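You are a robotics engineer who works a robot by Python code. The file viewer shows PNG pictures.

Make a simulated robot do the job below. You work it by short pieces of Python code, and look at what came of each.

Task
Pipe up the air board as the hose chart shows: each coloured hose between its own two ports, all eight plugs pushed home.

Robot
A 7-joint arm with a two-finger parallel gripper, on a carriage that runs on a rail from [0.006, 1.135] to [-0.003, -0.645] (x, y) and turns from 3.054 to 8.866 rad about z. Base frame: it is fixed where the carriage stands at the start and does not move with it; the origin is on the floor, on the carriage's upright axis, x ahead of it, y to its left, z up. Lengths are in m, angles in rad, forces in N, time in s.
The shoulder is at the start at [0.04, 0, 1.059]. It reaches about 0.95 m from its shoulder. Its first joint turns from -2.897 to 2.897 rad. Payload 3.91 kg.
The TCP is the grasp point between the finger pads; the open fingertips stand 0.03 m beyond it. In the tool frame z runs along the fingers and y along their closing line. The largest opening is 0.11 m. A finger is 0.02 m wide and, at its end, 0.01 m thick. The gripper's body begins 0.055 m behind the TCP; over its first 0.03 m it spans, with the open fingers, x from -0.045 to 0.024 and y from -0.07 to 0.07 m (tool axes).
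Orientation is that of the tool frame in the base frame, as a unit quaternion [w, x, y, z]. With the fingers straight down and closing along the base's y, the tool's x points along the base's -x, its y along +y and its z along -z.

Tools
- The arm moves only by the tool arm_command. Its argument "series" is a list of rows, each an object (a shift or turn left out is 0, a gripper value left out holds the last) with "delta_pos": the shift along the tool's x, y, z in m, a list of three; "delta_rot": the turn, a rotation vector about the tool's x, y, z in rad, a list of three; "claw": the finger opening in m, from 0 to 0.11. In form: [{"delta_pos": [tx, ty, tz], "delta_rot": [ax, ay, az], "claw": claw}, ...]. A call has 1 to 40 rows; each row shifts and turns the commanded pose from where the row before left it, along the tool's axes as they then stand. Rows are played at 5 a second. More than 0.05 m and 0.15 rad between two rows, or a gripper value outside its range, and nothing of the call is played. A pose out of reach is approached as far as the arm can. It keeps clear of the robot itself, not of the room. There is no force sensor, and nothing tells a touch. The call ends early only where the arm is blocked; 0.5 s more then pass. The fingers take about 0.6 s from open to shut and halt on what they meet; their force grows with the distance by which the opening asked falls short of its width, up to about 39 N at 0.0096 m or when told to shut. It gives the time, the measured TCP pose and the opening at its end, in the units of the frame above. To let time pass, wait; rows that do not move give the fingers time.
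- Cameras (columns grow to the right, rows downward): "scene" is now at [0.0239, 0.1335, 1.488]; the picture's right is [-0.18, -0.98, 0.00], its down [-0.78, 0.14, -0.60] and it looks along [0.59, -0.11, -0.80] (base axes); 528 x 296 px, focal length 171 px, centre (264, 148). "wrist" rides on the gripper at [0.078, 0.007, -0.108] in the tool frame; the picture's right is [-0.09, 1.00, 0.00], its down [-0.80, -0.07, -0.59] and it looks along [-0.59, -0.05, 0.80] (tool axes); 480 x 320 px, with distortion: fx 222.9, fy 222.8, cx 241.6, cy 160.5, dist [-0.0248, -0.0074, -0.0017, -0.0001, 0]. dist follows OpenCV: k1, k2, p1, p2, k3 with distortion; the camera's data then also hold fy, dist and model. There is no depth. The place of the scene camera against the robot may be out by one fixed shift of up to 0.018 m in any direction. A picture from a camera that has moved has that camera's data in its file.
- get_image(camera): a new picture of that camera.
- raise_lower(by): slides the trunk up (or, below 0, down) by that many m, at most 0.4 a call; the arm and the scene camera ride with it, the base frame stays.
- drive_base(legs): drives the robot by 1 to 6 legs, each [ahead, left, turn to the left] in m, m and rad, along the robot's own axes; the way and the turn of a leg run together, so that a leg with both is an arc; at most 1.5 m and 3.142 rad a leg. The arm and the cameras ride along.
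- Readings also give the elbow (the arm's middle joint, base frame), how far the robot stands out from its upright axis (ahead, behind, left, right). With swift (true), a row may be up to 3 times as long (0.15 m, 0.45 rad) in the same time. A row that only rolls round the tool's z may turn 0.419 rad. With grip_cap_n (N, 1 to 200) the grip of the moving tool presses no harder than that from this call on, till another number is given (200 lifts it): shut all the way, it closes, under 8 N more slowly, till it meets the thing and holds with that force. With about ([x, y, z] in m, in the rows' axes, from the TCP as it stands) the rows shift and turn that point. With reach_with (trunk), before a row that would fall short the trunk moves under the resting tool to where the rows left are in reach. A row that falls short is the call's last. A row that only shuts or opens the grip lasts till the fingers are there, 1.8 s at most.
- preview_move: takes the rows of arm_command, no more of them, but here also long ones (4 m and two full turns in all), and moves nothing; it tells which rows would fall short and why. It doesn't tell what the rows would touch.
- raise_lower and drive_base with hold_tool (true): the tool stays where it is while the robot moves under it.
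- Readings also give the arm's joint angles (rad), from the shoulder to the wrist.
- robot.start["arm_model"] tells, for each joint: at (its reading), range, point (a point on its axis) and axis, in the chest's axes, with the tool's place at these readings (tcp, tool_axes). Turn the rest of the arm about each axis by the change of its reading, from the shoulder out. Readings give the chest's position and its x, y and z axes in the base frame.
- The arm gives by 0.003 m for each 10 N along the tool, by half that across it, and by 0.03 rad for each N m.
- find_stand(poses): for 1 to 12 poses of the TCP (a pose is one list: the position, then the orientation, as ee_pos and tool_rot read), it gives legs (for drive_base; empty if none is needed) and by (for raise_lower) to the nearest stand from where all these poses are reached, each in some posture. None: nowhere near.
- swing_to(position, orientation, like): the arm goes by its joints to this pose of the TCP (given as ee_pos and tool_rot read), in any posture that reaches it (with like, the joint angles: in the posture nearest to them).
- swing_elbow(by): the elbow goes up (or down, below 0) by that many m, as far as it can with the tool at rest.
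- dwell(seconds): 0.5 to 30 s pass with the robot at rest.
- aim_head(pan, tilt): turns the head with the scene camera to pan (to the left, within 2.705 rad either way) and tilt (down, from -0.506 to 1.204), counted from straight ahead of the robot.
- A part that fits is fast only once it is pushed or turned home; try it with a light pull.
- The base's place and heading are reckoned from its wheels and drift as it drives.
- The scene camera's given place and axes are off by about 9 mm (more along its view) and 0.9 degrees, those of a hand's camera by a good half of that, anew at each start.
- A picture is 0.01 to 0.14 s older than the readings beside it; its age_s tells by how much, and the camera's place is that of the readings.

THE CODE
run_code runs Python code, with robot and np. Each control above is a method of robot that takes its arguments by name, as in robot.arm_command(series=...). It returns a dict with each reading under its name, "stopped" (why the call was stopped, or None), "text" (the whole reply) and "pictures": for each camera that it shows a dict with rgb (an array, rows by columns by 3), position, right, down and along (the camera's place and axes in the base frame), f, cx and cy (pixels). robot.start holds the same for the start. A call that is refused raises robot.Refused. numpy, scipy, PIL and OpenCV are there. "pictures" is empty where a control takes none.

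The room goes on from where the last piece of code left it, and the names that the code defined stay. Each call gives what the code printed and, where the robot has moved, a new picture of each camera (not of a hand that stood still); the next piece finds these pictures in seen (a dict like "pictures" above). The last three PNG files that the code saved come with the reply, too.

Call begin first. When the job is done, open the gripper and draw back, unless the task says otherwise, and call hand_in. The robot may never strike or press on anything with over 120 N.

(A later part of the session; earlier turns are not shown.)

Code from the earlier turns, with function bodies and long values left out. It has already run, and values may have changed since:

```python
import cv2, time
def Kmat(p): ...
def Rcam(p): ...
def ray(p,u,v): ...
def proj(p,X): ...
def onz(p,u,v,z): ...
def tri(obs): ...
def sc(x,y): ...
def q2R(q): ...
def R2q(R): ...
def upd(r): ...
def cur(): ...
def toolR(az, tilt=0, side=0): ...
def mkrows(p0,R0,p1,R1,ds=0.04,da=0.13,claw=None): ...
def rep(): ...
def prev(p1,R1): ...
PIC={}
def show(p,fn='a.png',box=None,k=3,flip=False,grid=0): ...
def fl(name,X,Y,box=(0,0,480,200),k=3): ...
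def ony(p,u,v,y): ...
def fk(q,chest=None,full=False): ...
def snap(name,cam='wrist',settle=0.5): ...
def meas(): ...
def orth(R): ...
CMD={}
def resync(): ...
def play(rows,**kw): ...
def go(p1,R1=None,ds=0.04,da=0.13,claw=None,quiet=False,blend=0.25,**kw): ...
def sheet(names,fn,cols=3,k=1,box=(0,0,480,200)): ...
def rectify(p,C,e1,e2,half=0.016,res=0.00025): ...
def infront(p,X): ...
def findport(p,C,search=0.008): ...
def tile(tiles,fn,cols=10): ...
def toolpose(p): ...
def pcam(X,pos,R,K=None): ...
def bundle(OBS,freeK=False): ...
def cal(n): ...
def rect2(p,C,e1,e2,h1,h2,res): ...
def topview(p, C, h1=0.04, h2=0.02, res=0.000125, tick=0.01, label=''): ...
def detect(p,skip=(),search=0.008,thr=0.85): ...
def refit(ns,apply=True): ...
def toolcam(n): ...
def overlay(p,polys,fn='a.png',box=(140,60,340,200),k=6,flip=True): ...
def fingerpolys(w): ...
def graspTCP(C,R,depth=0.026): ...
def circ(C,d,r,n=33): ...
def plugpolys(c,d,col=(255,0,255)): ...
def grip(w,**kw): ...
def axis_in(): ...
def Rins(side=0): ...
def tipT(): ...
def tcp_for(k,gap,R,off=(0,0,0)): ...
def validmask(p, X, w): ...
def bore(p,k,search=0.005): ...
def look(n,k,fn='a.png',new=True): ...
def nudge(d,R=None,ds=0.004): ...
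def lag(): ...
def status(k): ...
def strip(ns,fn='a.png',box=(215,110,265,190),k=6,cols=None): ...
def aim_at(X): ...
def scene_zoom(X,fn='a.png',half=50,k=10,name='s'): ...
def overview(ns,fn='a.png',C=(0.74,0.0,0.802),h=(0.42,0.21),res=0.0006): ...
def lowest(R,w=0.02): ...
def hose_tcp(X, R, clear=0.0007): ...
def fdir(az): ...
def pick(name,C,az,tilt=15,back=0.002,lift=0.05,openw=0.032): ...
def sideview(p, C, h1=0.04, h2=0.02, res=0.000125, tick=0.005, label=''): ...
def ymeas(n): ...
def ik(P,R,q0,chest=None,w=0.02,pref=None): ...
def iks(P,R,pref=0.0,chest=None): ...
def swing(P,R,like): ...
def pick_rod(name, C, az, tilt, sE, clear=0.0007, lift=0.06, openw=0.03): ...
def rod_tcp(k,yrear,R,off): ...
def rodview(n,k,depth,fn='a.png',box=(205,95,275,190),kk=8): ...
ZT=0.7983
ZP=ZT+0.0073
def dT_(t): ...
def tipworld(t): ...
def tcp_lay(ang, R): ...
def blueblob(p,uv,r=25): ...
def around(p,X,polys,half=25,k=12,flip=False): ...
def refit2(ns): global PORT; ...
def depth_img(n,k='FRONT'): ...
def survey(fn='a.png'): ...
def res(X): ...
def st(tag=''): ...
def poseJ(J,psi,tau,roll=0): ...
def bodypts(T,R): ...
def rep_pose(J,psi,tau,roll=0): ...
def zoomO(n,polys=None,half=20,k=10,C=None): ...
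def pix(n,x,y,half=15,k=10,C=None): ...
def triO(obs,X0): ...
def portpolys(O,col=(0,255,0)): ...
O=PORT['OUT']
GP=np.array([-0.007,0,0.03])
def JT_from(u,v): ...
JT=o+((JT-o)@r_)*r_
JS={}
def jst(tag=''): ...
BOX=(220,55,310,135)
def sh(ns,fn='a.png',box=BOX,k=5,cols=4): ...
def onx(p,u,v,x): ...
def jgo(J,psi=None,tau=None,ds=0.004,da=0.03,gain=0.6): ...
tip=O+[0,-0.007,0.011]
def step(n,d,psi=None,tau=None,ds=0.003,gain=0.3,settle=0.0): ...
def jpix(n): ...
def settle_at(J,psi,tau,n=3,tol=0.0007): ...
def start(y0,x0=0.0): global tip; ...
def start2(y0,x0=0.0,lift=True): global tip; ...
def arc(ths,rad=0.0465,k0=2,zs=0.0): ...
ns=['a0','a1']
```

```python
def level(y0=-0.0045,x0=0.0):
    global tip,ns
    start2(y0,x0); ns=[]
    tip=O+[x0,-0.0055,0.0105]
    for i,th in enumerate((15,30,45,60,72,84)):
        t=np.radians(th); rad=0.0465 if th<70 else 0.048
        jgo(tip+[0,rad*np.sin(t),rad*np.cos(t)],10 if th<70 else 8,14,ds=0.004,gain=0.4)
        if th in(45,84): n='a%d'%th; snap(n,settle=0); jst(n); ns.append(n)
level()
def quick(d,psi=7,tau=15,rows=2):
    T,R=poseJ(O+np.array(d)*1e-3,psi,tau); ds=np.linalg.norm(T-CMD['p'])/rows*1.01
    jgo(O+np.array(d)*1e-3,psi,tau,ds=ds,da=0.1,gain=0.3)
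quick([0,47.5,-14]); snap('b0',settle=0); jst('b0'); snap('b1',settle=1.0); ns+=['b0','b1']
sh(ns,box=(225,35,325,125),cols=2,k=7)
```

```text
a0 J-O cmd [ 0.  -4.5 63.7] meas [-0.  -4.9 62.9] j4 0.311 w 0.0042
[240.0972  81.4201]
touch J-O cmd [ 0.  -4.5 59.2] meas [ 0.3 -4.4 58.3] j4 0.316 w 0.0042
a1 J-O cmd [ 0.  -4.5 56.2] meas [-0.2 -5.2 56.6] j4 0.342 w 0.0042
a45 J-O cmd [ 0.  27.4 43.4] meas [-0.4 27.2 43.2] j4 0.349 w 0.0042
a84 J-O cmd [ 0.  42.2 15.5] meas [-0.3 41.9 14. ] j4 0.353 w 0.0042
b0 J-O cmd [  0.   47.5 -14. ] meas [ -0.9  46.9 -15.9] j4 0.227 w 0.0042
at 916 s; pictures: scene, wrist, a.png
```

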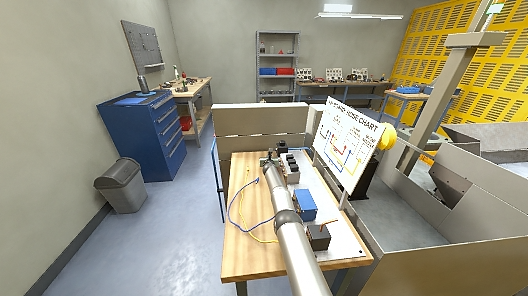

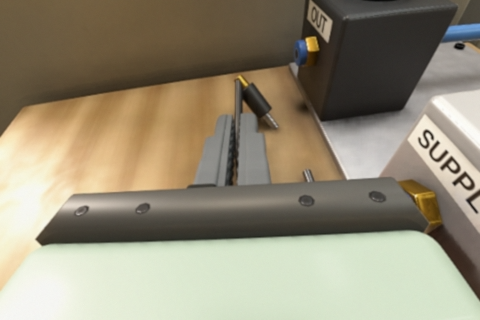

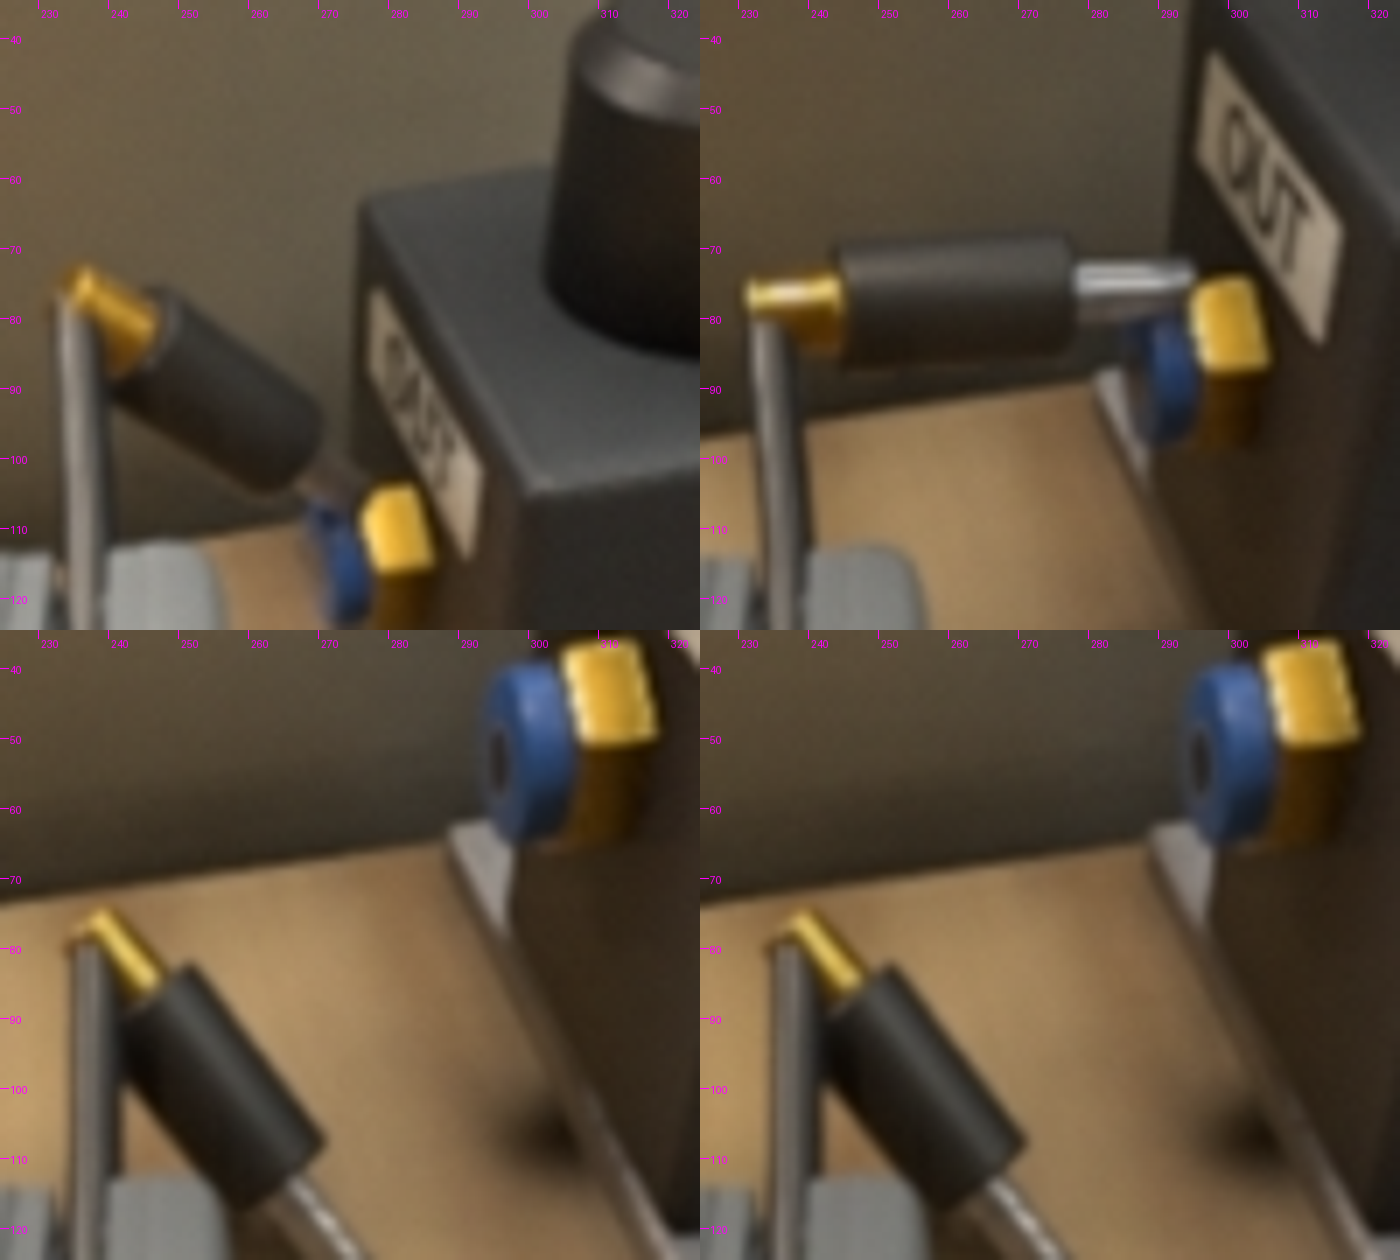

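```python
p=cal('a84'); t_=onx(p,294.7,76.3,O[0]); j_=onx(p,232.2,79,O[0]); print('a84 tip',((t_-O)*1000).round(1),'J0',((j_-O)*1000).round(1),np.linalg.norm(t_-j_))
p=cal('b1'); print('bore',((onx(p,296,53.5,O[0])-O)*1000).round(1),((ony(p,296,53.5,O[1])-O)*1000).round(1))
show(PIC['b1'],'a.png',box=(225,65,295,140),k=12,grid=5)
show(PIC['a84'],'b.png',box=(225,60,315,105),k=14,grid=5)
```

```text
a84 tip [ 0.  -5.3 10.1] J0 [ 0.  46.5 16.3] 0.052159754508811315
bore [0.  0.8 0.5] [ 2.3  0.  -0.7]
at 916 s; pictures: a.png, b.png
```

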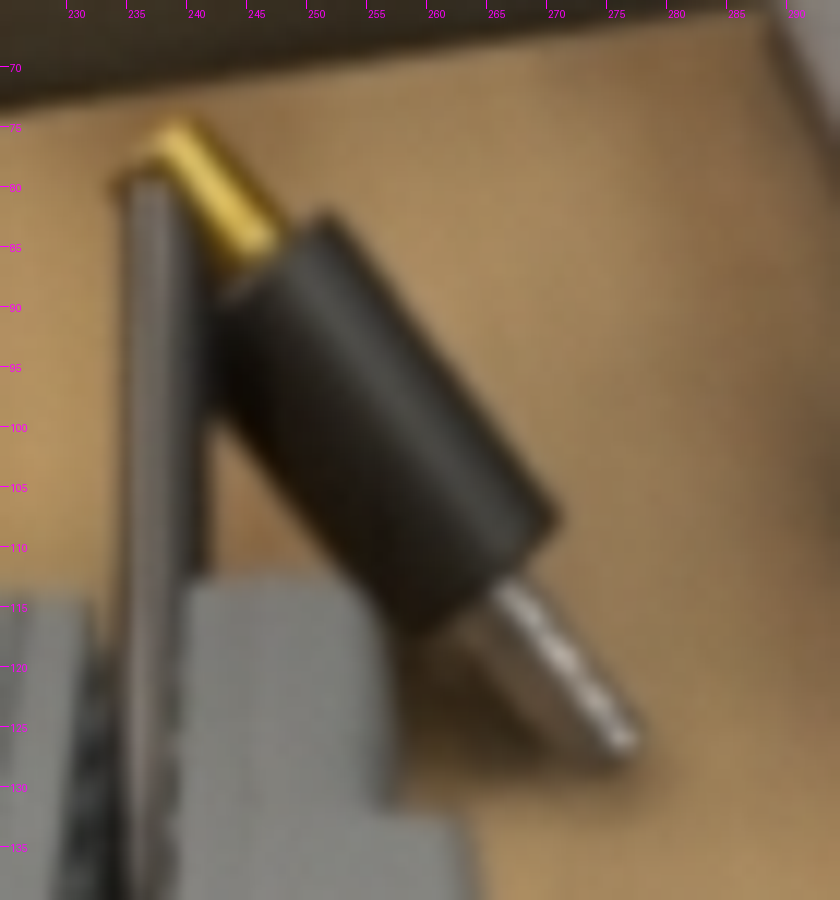

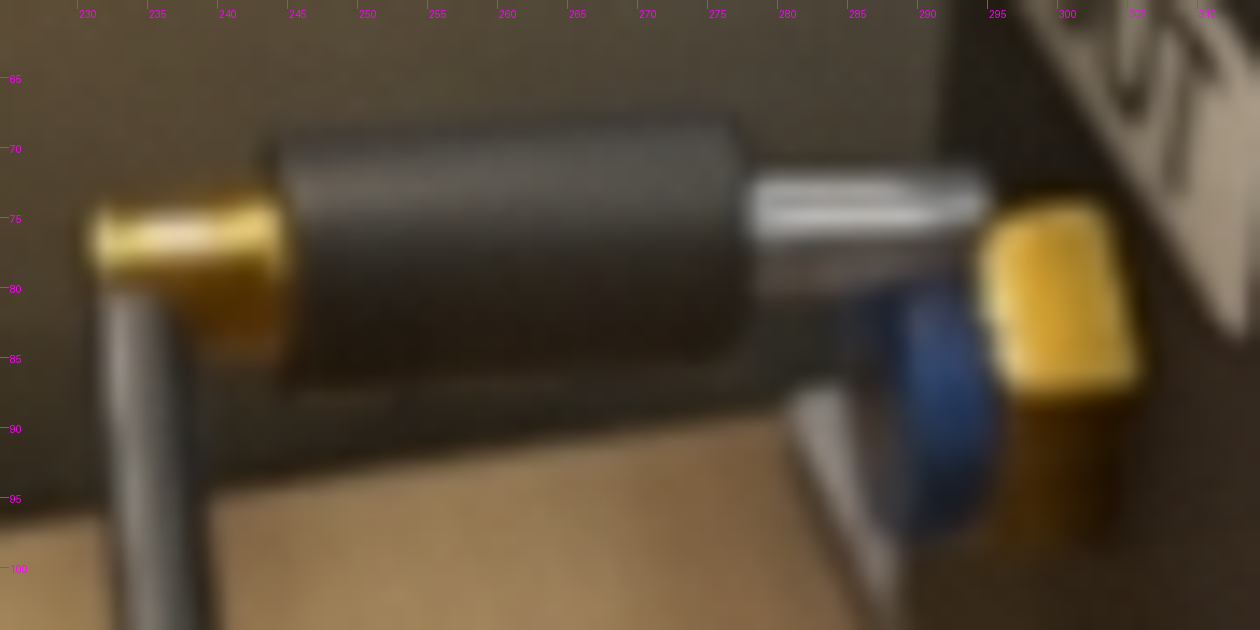

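```python
p=cal('b1'); print('tip on bench',((onz(p,275.5,127.5,0.801)-O)*1000).round(1))
resync()
jgo([1.03,-0.06,0.865],5,18,ds=0.01); jgo([0.99,-0.03,0.865],0,30,ds=0.012,da=0.05)
R=toolR(180,-60); 
T=hose_tcp(np.array([0.93,-0.02,ZT]),R,0.0006)
go(T+[0.02,0,0.030],R,ds=0.008); go(T+[0.005,0,0.012],R,ds=0.006); go(T,R,ds=0.004); snap('g0'); st()
grip(0.009); snap('g1'); nudge([-0.007,0,0]); snap('g2'); grip(0.0); snap('g3'); st()
nudge([0,0,0.07],ds=0.01); snap('g4',settle=2.0); st()
sh(['g0','g1','g2','g3','g4'],box=(200,40,275,140),cols=5,k=5)
```

```text
tip on bench [-25.8  21.  -48.2]
go err mm [ 1.  -0.5 -0.1] deg [-0.11 -0.15 -0.21]
go err mm [0.9 0.3 2.5] deg [ 0.05  0.3  -0.18]
go err mm [-0.2 -0.5  1.3] deg [ 0.    0.22 -0.16]
 p [ 0.9088 -0.0204  0.8238] lag mm [-0.2 -0.3  0.9] rot [ 0.    0.15 -0.12] w 0.0043
 p [ 0.9016 -0.0214  0.8232] lag mm [-0.4 -1.2  0.4] rot [-0.03 -0.23  0.21] w 0.0045
 p [ 0.9005 -0.0214  0.8913] lag mm [-1.5 -1.2 -1.6] rot [-0.01 -0.05  0.36] w 0.0046
at 932 s; pictures: scene, wrist, a.png
```

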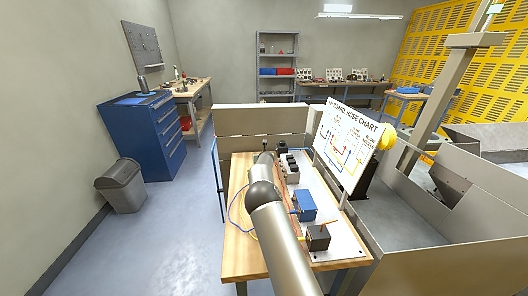

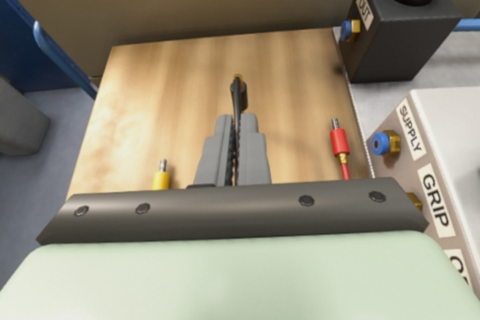

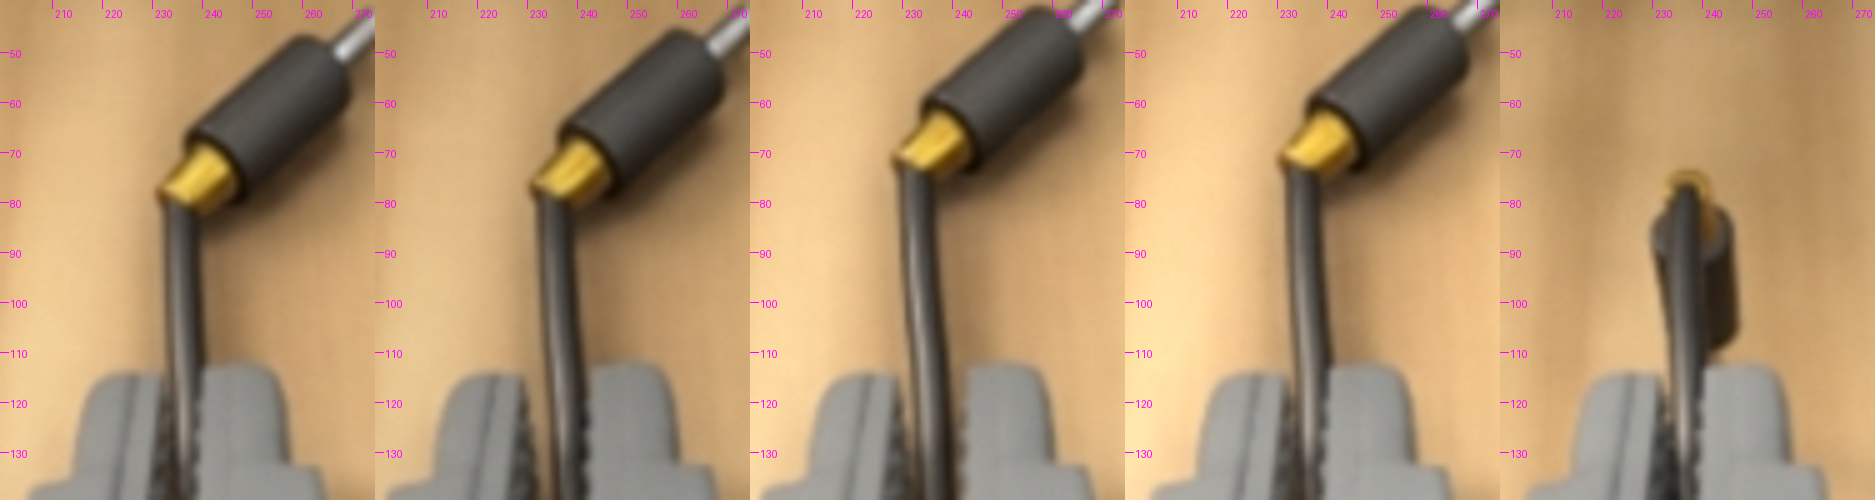

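```python
for n,uv in (('g0',(233.7,78.3)),('g3',(233.5,71.3))):
    p=cal(n); X=onz(p,*uv,ZP); j=p['Rt'].T@(X-p['t']); print(n,j,np.linalg.norm(j-GP))
Jnew=j; LJ=np.linalg.norm(Jnew-GP)-0.0008; JT=Jnew; JT=JT_from(237.0,76.8); print('JT',JT)
# keep the same bias as before so that x offsets compare
resync(); jgo([1.01,-0.05,0.88],8,18,ds=0.015,da=0.06); jgo(O+[-0.01,0.04,0.06],10,14,ds=0.015)
def level(y0=-0.0045,x0=0.0,ths=(15,30,45,60,72,84)):
    global tip,ns
    start2(y0,x0); ns=[]
    tip=O+[x0,-0.0055,0.0105]
    for i,th in enumerate(ths):
        t=np.radians(th); rad=0.0455 if th<70 else 0.047
        jgo(tip+[0,rad*np.sin(t),rad*np.cos(t)],10 if th<70 else 9,14,ds=0.004,gain=0.4)
        if th in(45,84): n='a%d'%th; snap(n,settle=0); jst(n); ns.append(n)
level(x0=0.0025)
sh(['a0']+ns,box=(225,55,315,125),cols=3,k=7)
show(PIC['a84'],'b.png',box=(225,60,315,105),k=14,grid=5)
```

```text
g0 [ 0.0214 -0.0021  0.0729] 0.0514596329348567
g3 [ 0.0251 -0.0021  0.0793] 0.05889466676882902
JT [0.0199 0.0002 0.0815]
a0 J-O cmd [ 2.5 -4.5 63.7] meas [ 3.1 -4.4 63.8] j4 0.489 w 0.0041
[238.1754  77.1404]
touch J-O cmd [ 2.5 -4.5 59.2] meas [ 1.2 -4.3 61.3] j4 0.517 w 0.0041
a1 J-O cmd [ 2.5 -4.5 56.2] meas [-0.2 -2.7 61.2] j4 0.534 w 0.0041
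a45 J-O cmd [ 2.5 26.7 42.7] meas [ 2.7 26.8 42.7] j4 0.506 w 0.0041
a84 J-O cmd [ 2.5 41.2 15.4] meas [ 2.4 39.9 14.4] j4 0.515 w 0.0041
at 958 s; pictures: scene, wrist, a.png, b.png
```

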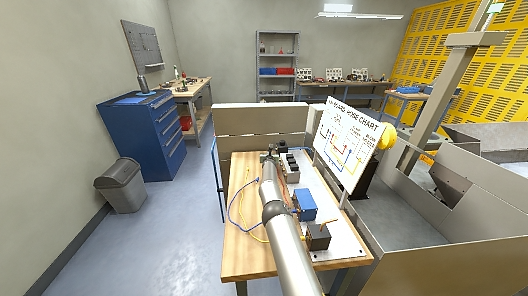

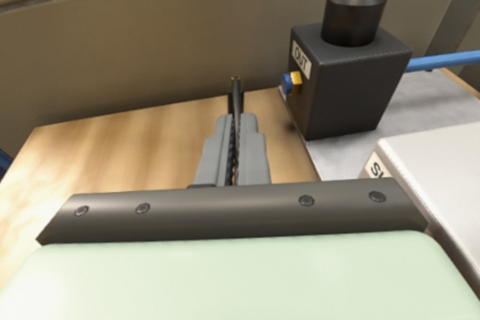

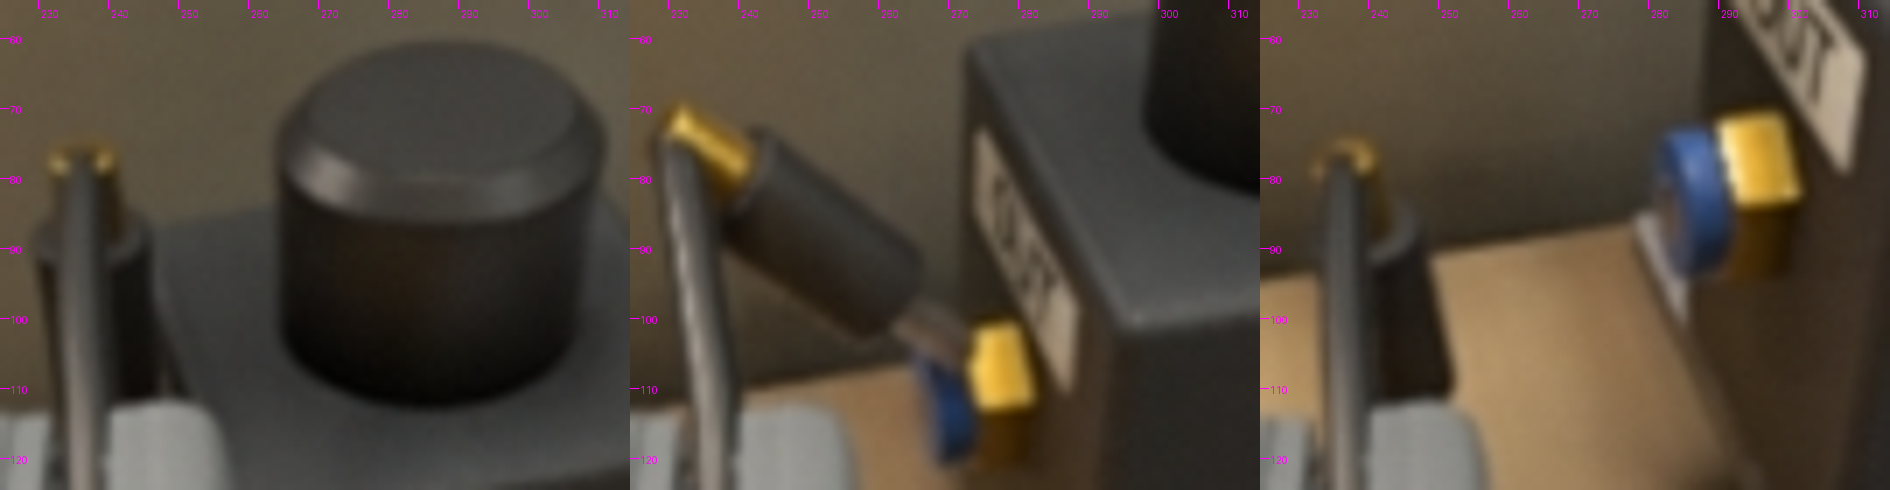

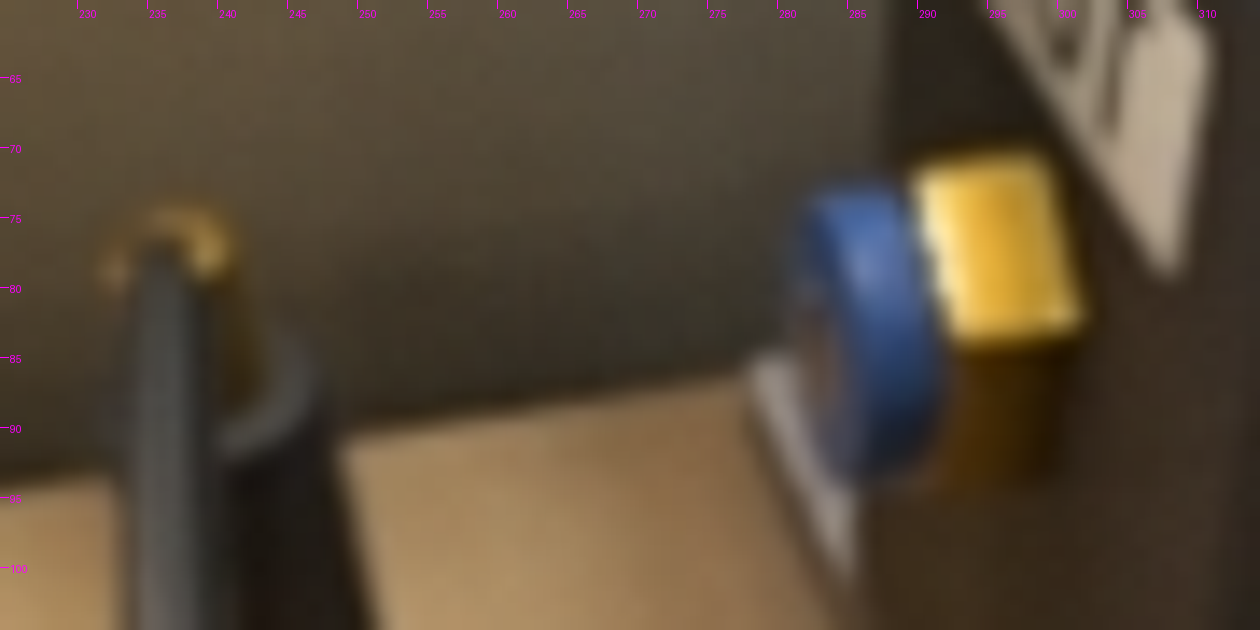

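```python
def start2(y0,x0=0.0):
    global tip
    tip=O+[x0,y0,0.0092]
    jgo(O+[x0,0.035,0.062],13,17,ds=0.012); jgo(O+[x0,0.008,0.067],ds=0.01)
    settle_at(tip+[0,0,0.0545],13,17,n=4); snap('a0',settle=2.5); jst('a0'); print(jpix('a0'))
    jgo(tip+[0,0,0.050],ds=0.002,gain=0.3); jst('touch')
    jgo(tip+[0,0,0.0465],ds=0.002,gain=0.3); snap('a1',settle=0); jst('a1')
def level(y0=-0.0045,x0=0.0,ths=(15,30,45,60,72,84),pics=(45,60,72,84)):
    global tip,ns
    start2(y0,x0); ns=[]
    tip=O+[x0,-0.0055,0.0105]
    for i,th in enumerate(ths):
        t=np.radians(th); rad=0.0458 if th<70 else 0.0475
        jgo(tip+[0,rad*np.sin(t),rad*np.cos(t)],13-3*th/84,17-1*th/84,ds=0.004,gain=0.4)
        if th in pics: n='a%d'%th; snap(n,settle=0); jst(n); ns.append(n)
level(x0=0.003)
sh(ns,box=(225,55,315,125),cols=2,k=10)
```

```text
a0 J-O cmd [ 3.  -4.5 63.7] meas [ 3.3 -4.5 63.9] j4 0.33 w 0.004
[240.4091  77.9091]
touch J-O cmd [ 3.  -4.5 59.2] meas [ 2.7 -4.3 58.7] j4 0.372 w 0.004
a1 J-O cmd [ 3.  -4.5 55.7] meas [ 2.7 -5.1 55.5] j4 0.37 w 0.004
a45 J-O cmd [ 3.  26.9 42.9] meas [ 1.  27.6 44.1] j4 0.466 w 0.004
a60 J-O cmd [ 3.  34.2 33.4] meas [ 3.4 33.1 33.9] j4 0.424 w 0.004
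a72 J-O cmd [ 3.  39.7 25.2] meas [ 3.2 40.8 23.7] j4 0.428 w 0.004
a84 J-O cmd [ 3.  41.7 15.5] meas [ 4.4 41.2 15.2] j4 0.424 w 0.004
at 981 s; pictures: scene, wrist, a.png
```

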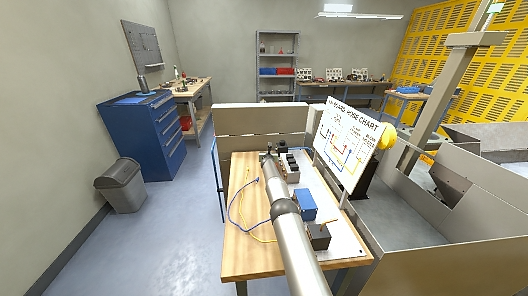

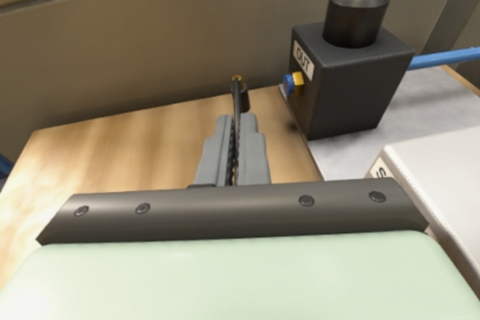

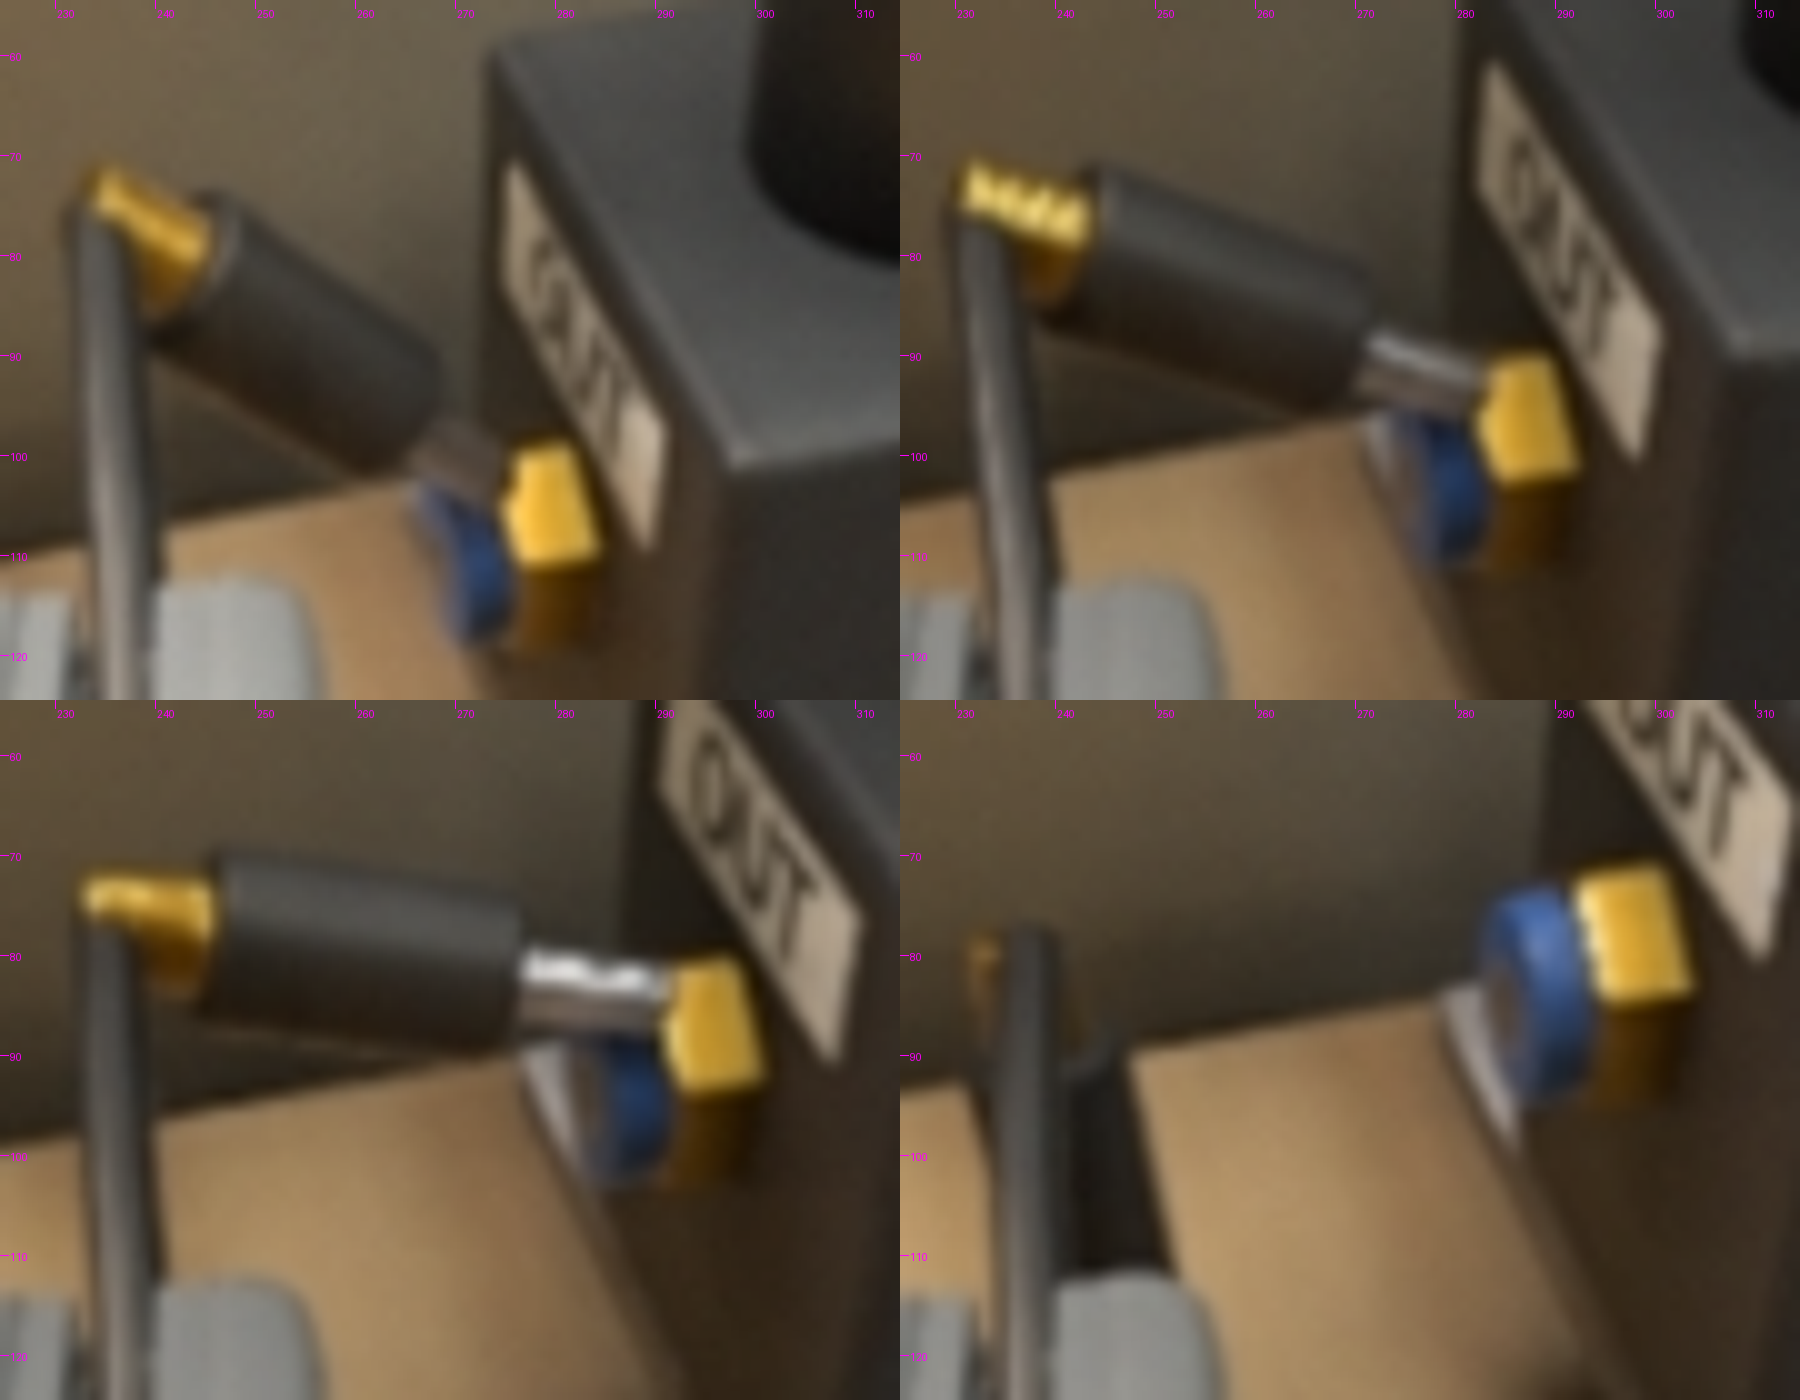

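```python
tb=np.array([O[0],O[1]+0.045,ZT])
jgo(tb+[0,0,0.060],11,17,ds=0.008); settle_at(tb+[0,0,0.0555],11,17); snap('c0',settle=2.5); jst('c0'); p,R=meas(); Jm=p+R@JT
jgo(tb+[0,0,0.047],ds=0.002,gain=0.3); snap('c1',settle=0); jst('c1')
ns=['c0','c1']
for i,th in enumerate((12,24,32)):
    t=np.radians(th); jgo(tb+[0,0.047*np.sin(t),0.047*np.cos(t)],ds=0.003,gain=0.4); n='c%d'%(i+2); snap(n,settle=0); jst(n); ns.append(n)
tiles=[]
for n in ns[1:]:
    p=cal(n); tiles.append(overlay(p,[(circ(np.r_[Jm[:2],ZT],[0,0,1],0.003),(255,0,255)),([p['t']+p['Rt']@JT],(0,255,0))],None,box=(225,65,280,130),k=8,flip=False))
tile(tiles,'a.png',4); print(Jm)
```

```text
c0 J-O cmd [ 0.  45.   4.6] meas [ 0.2 45.1  4.7] j4 0.459 w 0.004
c1 J-O cmd [ 0.  45.  -3.9] meas [ 0.4 45.1 -4.7] j4 0.443 w 0.004
c2 J-O cmd [ 0.  54.8 -4.9] meas [-0.7 55.3 -3.9] j4 0.457 w 0.004
c3 J-O cmd [ 0.  64.1 -8. ] meas [-0.6 63.4 -8.4] j4 0.438 w 0.004
c4 J-O cmd [  0.   69.9 -11. ] meas [  0.2  70.1 -11.4] j4 0.396 w 0.004
[ 1.0509 -0.0843  0.8539]
at 994 s; pictures: scene, wrist, a.png
```

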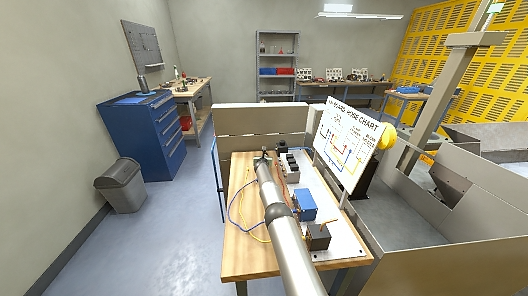

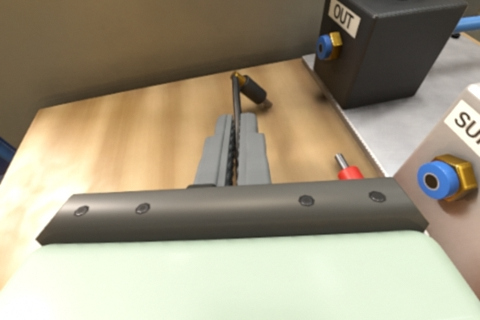

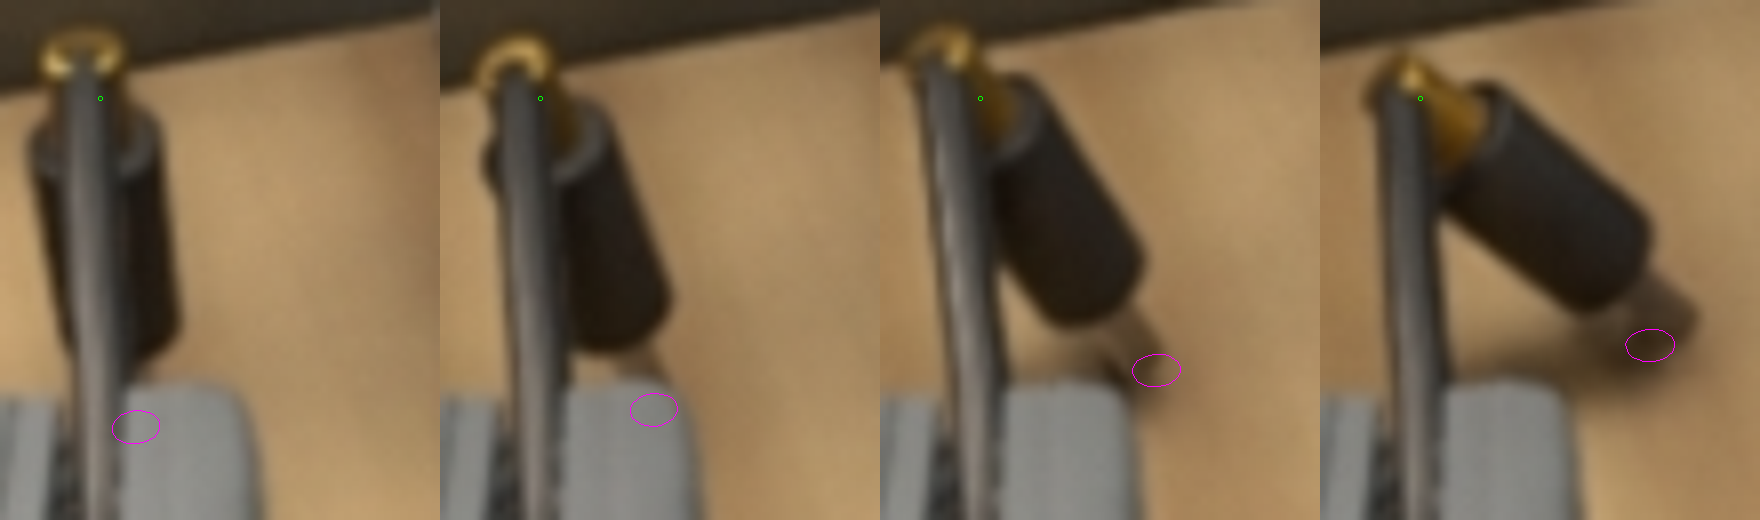

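```python
jgo(O+[0,0.06,0.03],11,17,ds=0.012)
def start2(y0,x0=0.0,psi=12.5,tau=15.5):
    global tip
    tip=O+[x0,y0,0.0092]
    jgo(O+[x0,0.035,0.062],psi,tau,ds=0.012); jgo(O+[x0,0.008,0.067],ds=0.01)
    settle_at(tip+[0,0,0.0545],psi,tau,n=4); snap('a0',settle=3); jst('a0'); print(jpix('a0'))
    jgo(tip+[0,0,0.050],ds=0.002,gain=0.3); jst('touch')
    jgo(tip+[0,0,0.0465],ds=0.002,gain=0.3); snap('a1',settle=0); jst('a1')
def level(y0=-0.0045,x0=0.0,ths=(12,24,34,45,60,72),pics=(24,34,45,60,72,84)):
    global tip,ns
    start2(y0,x0); ns=['a1']
    tip=O+[x0,-0.0055,0.0105]
    for i,th in enumerate(ths):
        t=np.radians(th); rad=0.0458 if th<70 else 0.0475
        jgo(tip+[0,rad*np.sin(t),rad*np.cos(t)],12.5-3*th/84,15.5,ds=0.004,gain=0.4)
        if th in pics: n='a%d'%th; snap(n,settle=0); jst(n); ns.append(n)
level(x0=0.006)
def shg(ns,fn='a.png',box=BOX,k=5,cols=4,g=0.65):
    T=[]
    for n in ns:
        q=dict(PIC[n]); q['rgb']=(255*(PIC[n]['rgb']/255.)**g).astype(np.uint8); T.append(show(q,'tmp.jpg',box=box,k=k,grid=10))
    tile(T,fn,cols)
shg(ns,box=(225,60,305,130),cols=3,k=8)
```

```text
a0 J-O cmd [ 6.  -4.5 63.7] meas [ 5.9 -5.5 63. ] j4 0.305 w 0.004
[236.3717  77.6195]
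touch J-O cmd [ 6.  -4.5 59.2] meas [ 5.4 -4.2 58. ] j4 0.368 w 0.004
a1 J-O cmd [ 6.  -4.5 55.7] meas [ 5.9 -3.8 55.7] j4 0.346 w 0.004
a24 J-O cmd [ 6.  13.1 52.3] meas [ 5.2 13.6 52.6] j4 0.391 w 0.004
a34 J-O cmd [ 6.  20.1 48.5] meas [ 6.4 21.  46.4] j4 0.365 w 0.004
a45 J-O cmd [ 6.  26.9 42.9] meas [ 6.1 25.9 42.5] j4 0.368 w 0.004
a60 J-O cmd [ 6.  34.2 33.4] meas [ 6.5 35.2 33.9] j4 0.394 w 0.004
a72 J-O cmd [ 6.  39.7 25.2] meas [ 4.6 40.2 24.8] j4 0.424 w 0.004
at 1015 s; pictures: scene, wrist, a.png
```

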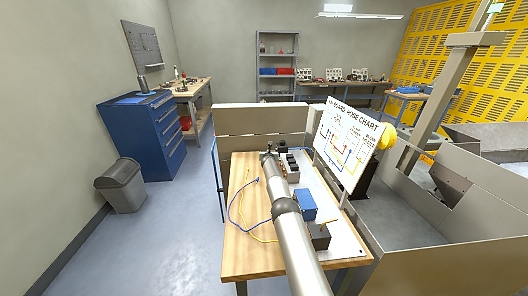

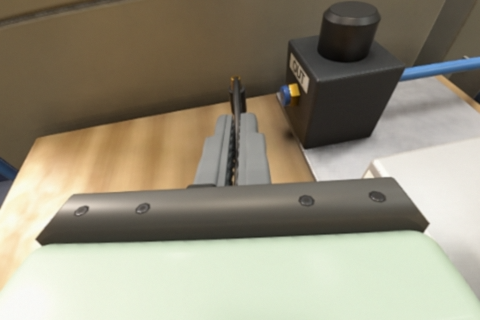

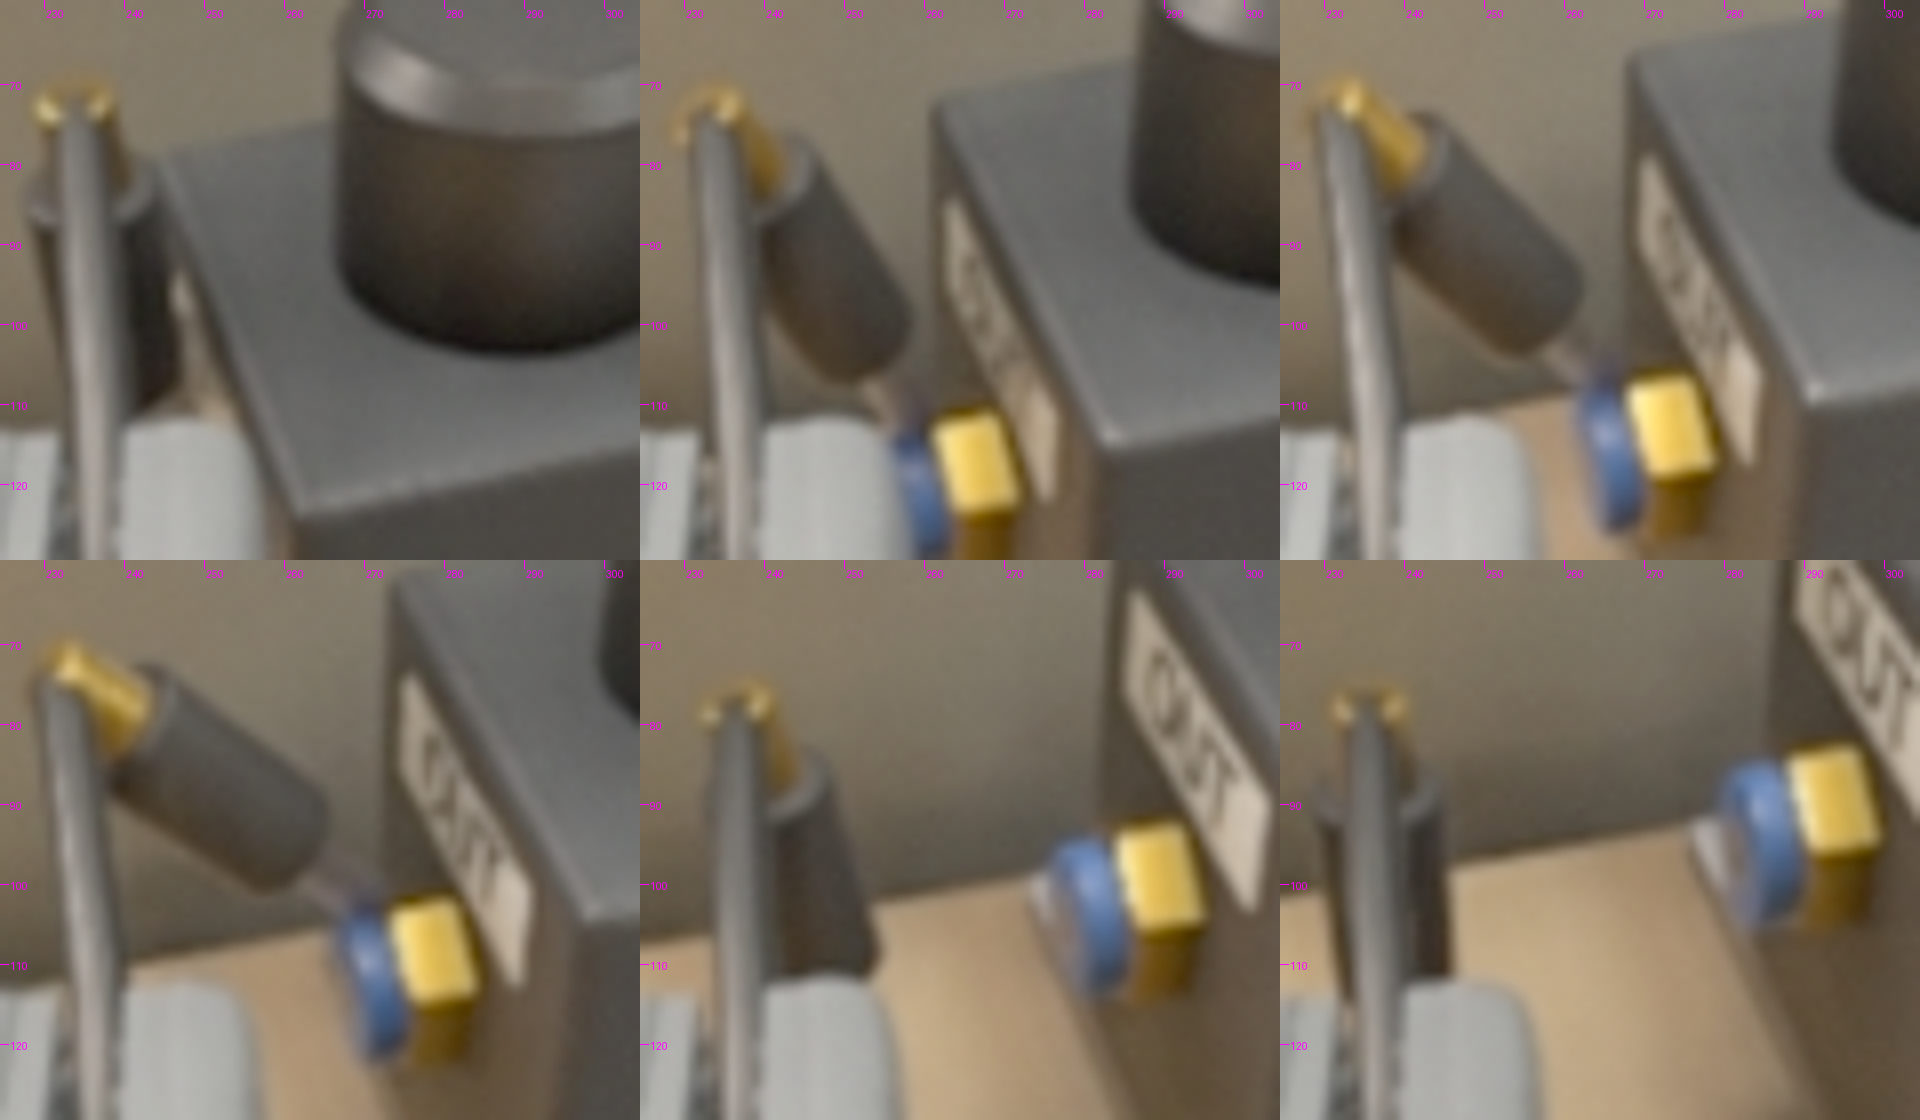

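```python
def path(Js,psis,taus,gain=0.4):
    rows=[];p,R=CMD['p'],CMD['R']
    for J,ps,ta in zip(Js,psis,taus):
        T,R1=poseJ(J,ps,ta); rows+=mkrows(p,R,T,R1,0.045,0.14); p,R=T,R1
    ok=play(rows)
    if ok:
        pm,Rm=meas(); CMD['p']=p+gain*(pm-p); CMD['R']=R
    JS.update(J=np.array(J,float),psi=ps,tau=ta); return ok
def held(n):
    p=cal(n); J=p['t']+p['Rt']@JT; best=1e9
    for dz in (-0.004,0,0.004,0.008):
        X=0.55*(J+[0,0.004,0.002])+0.45*(O+[0,0,dz]); u,v=proj(p,X)[0].round().astype(int); c=p['rgb'][v-1:v+2,u-3:u+4].reshape(-1,3).mean(0); best=min(best,c[0]-c[2])
    return round(best,1)
def place(y0,x0,psi=12.5,tau=15.5,wait=2.5):
    t=O+[x0,y0,0.0092]
    jgo(O+[x0,0.03,0.062],psi,tau,ds=0.015); jgo(O+[x0,0.008,0.066],ds=0.01)
    settle_at(t+[0,0,0.0545],psi,tau,n=4); snap('a0',settle=wait); p,R=meas(); e=p+R@JT-O
    return t,e*1000,jpix('a0')
def trial(y0,x0,n):
    t,e,jp=place(y0,x0)
    c=O+[x0*0.7,0,0.009]
    Js=[t+[0,0,0.050],t+[0,0,0.046],t+[0,0,0.0455]]+[c+[0,0.0455*np.sin(a),0.0455*np.cos(a)] for a in np.radians((15,30,45,60,75,90))]
    path(Js,[12.5]*3+[12.5,12,11.5,11,10.5,10],[15.5]*9); snap(n,settle=0); h=held(n); print(n,'placed',e.round(1),jp.round(1),'held',h); jst(n); return h
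ns=[]
for i,(y0,x0) in enumerate(((-0.001,0.003),(0.0,0.003),(-0.002,0.003))):
    n='e%d'%i; h=trial(y0,x0,n); ns.append(n)
    if h<12: break
shg(ns,box=(225,50,305,120),cols=3,k=8)
```

```text
e0 placed [ 3.2 -1.  64.7] [235.4  77.9] held 20.0
e0 J-O cmd [ 2.1 45.5  9. ] meas [ 1.7 45.   6. ] j4 0.475 w 0.0038
e1 placed [ 2.6  0.3 63. ] [233.7  78.1] held 18.5
e1 J-O cmd [ 2.1 45.5  9. ] meas [ 2.5 45.1  9.3] j4 0.469 w 0.0038
e2 placed [ 2.8 -1.9 63.9] [235.8  78. ] held 18.2
e2 J-O cmd [ 2.1 45.5  9. ] meas [ 0.5 46.3 10.6] j4 0.496 w 0.0038
at 1052 s; pictures: scene, wrist, a.png
```

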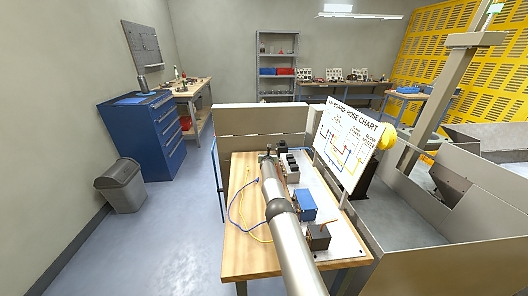

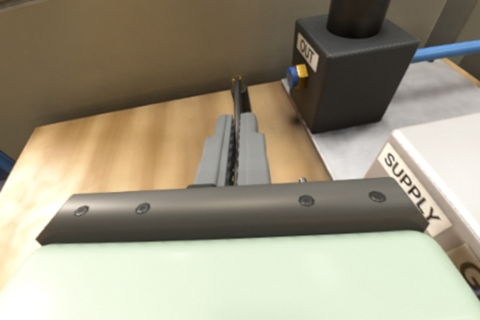

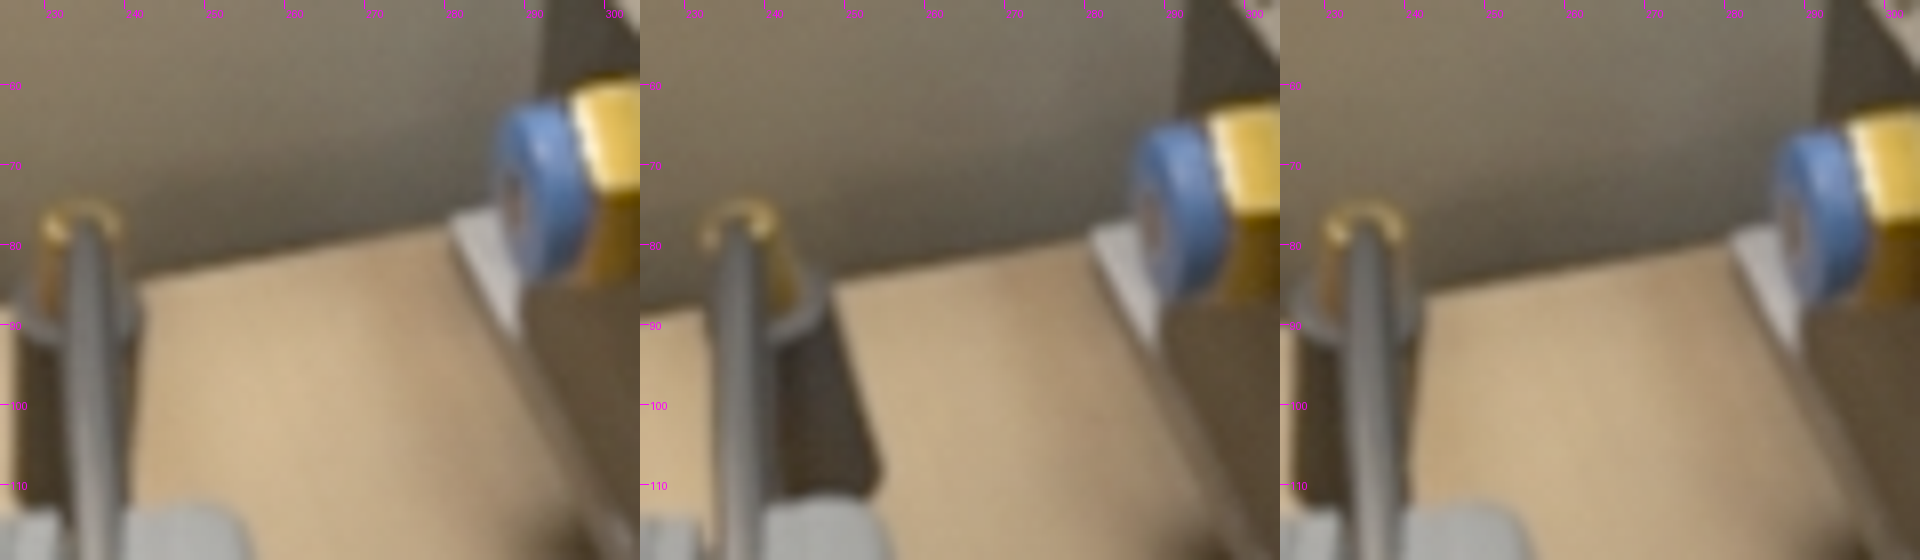

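```python
def ring(n):
    im=cv2.resize(PIC[n]['rgb'][68:84,226:248].astype(np.float32),None,fx=8,fy=8,interpolation=cv2.INTER_CUBIC); m=(im[...,0]-im[...,2])>48
    cols=np.where(m.sum(0)>4)[0]; rows=np.where(m.sum(1)>4)[0]
    if len(cols)==0: return None
    return np.array([226+(cols.min()+cols.max()+1)/16-0.5,68+(rows.min()+0.5)/8-0.5]),(cols.max()-cols.min())/8
def regrip(shift=0.0):
    resync(); jgo([1.03,-0.06,0.87],5,18,ds=0.012); jgo([1.0,-0.03,0.868],0,30,ds=0.012,da=0.05)
    R=toolR(180,-60); T=hose_tcp(np.array([0.93,-0.02,ZT]),R,-0.0004)
    go(T+[0.02,0,0.030],R,ds=0.008,quiet=True); go(T+[0.005,0,0.012],R,ds=0.006,quiet=True); go(T+[0,0,0.002],R,ds=0.004,quiet=True); snap('g0')
    grip(0.010); go(T+[-shift,0,0],R,ds=0.002); snap('g2'); grip(0.0); snap('g3'); st()
    nudge([0,0,0.07],ds=0.01); snap('g4',settle=2.5); st()
regrip(-0.002)
sh(['g0','g2','g3','g4'],box=(200,40,275,140),cols=4,k=6)
```

```text
go err mm [-0.2  0.   1. ] deg [-0.17  0.15 -0.29]
 p [ 0.911  -0.0191  0.8233] lag mm [0.  0.9 1.5] rot [ 0.05 -0.12  0.02] w 0.0044
 p [ 0.911  -0.0207  0.8927] lag mm [-0.  -0.7  0.9] rot [-0.05 -0.08 -0.1 ] w 0.0044
at 1073 s; pictures: scene, wrist, a.png
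```

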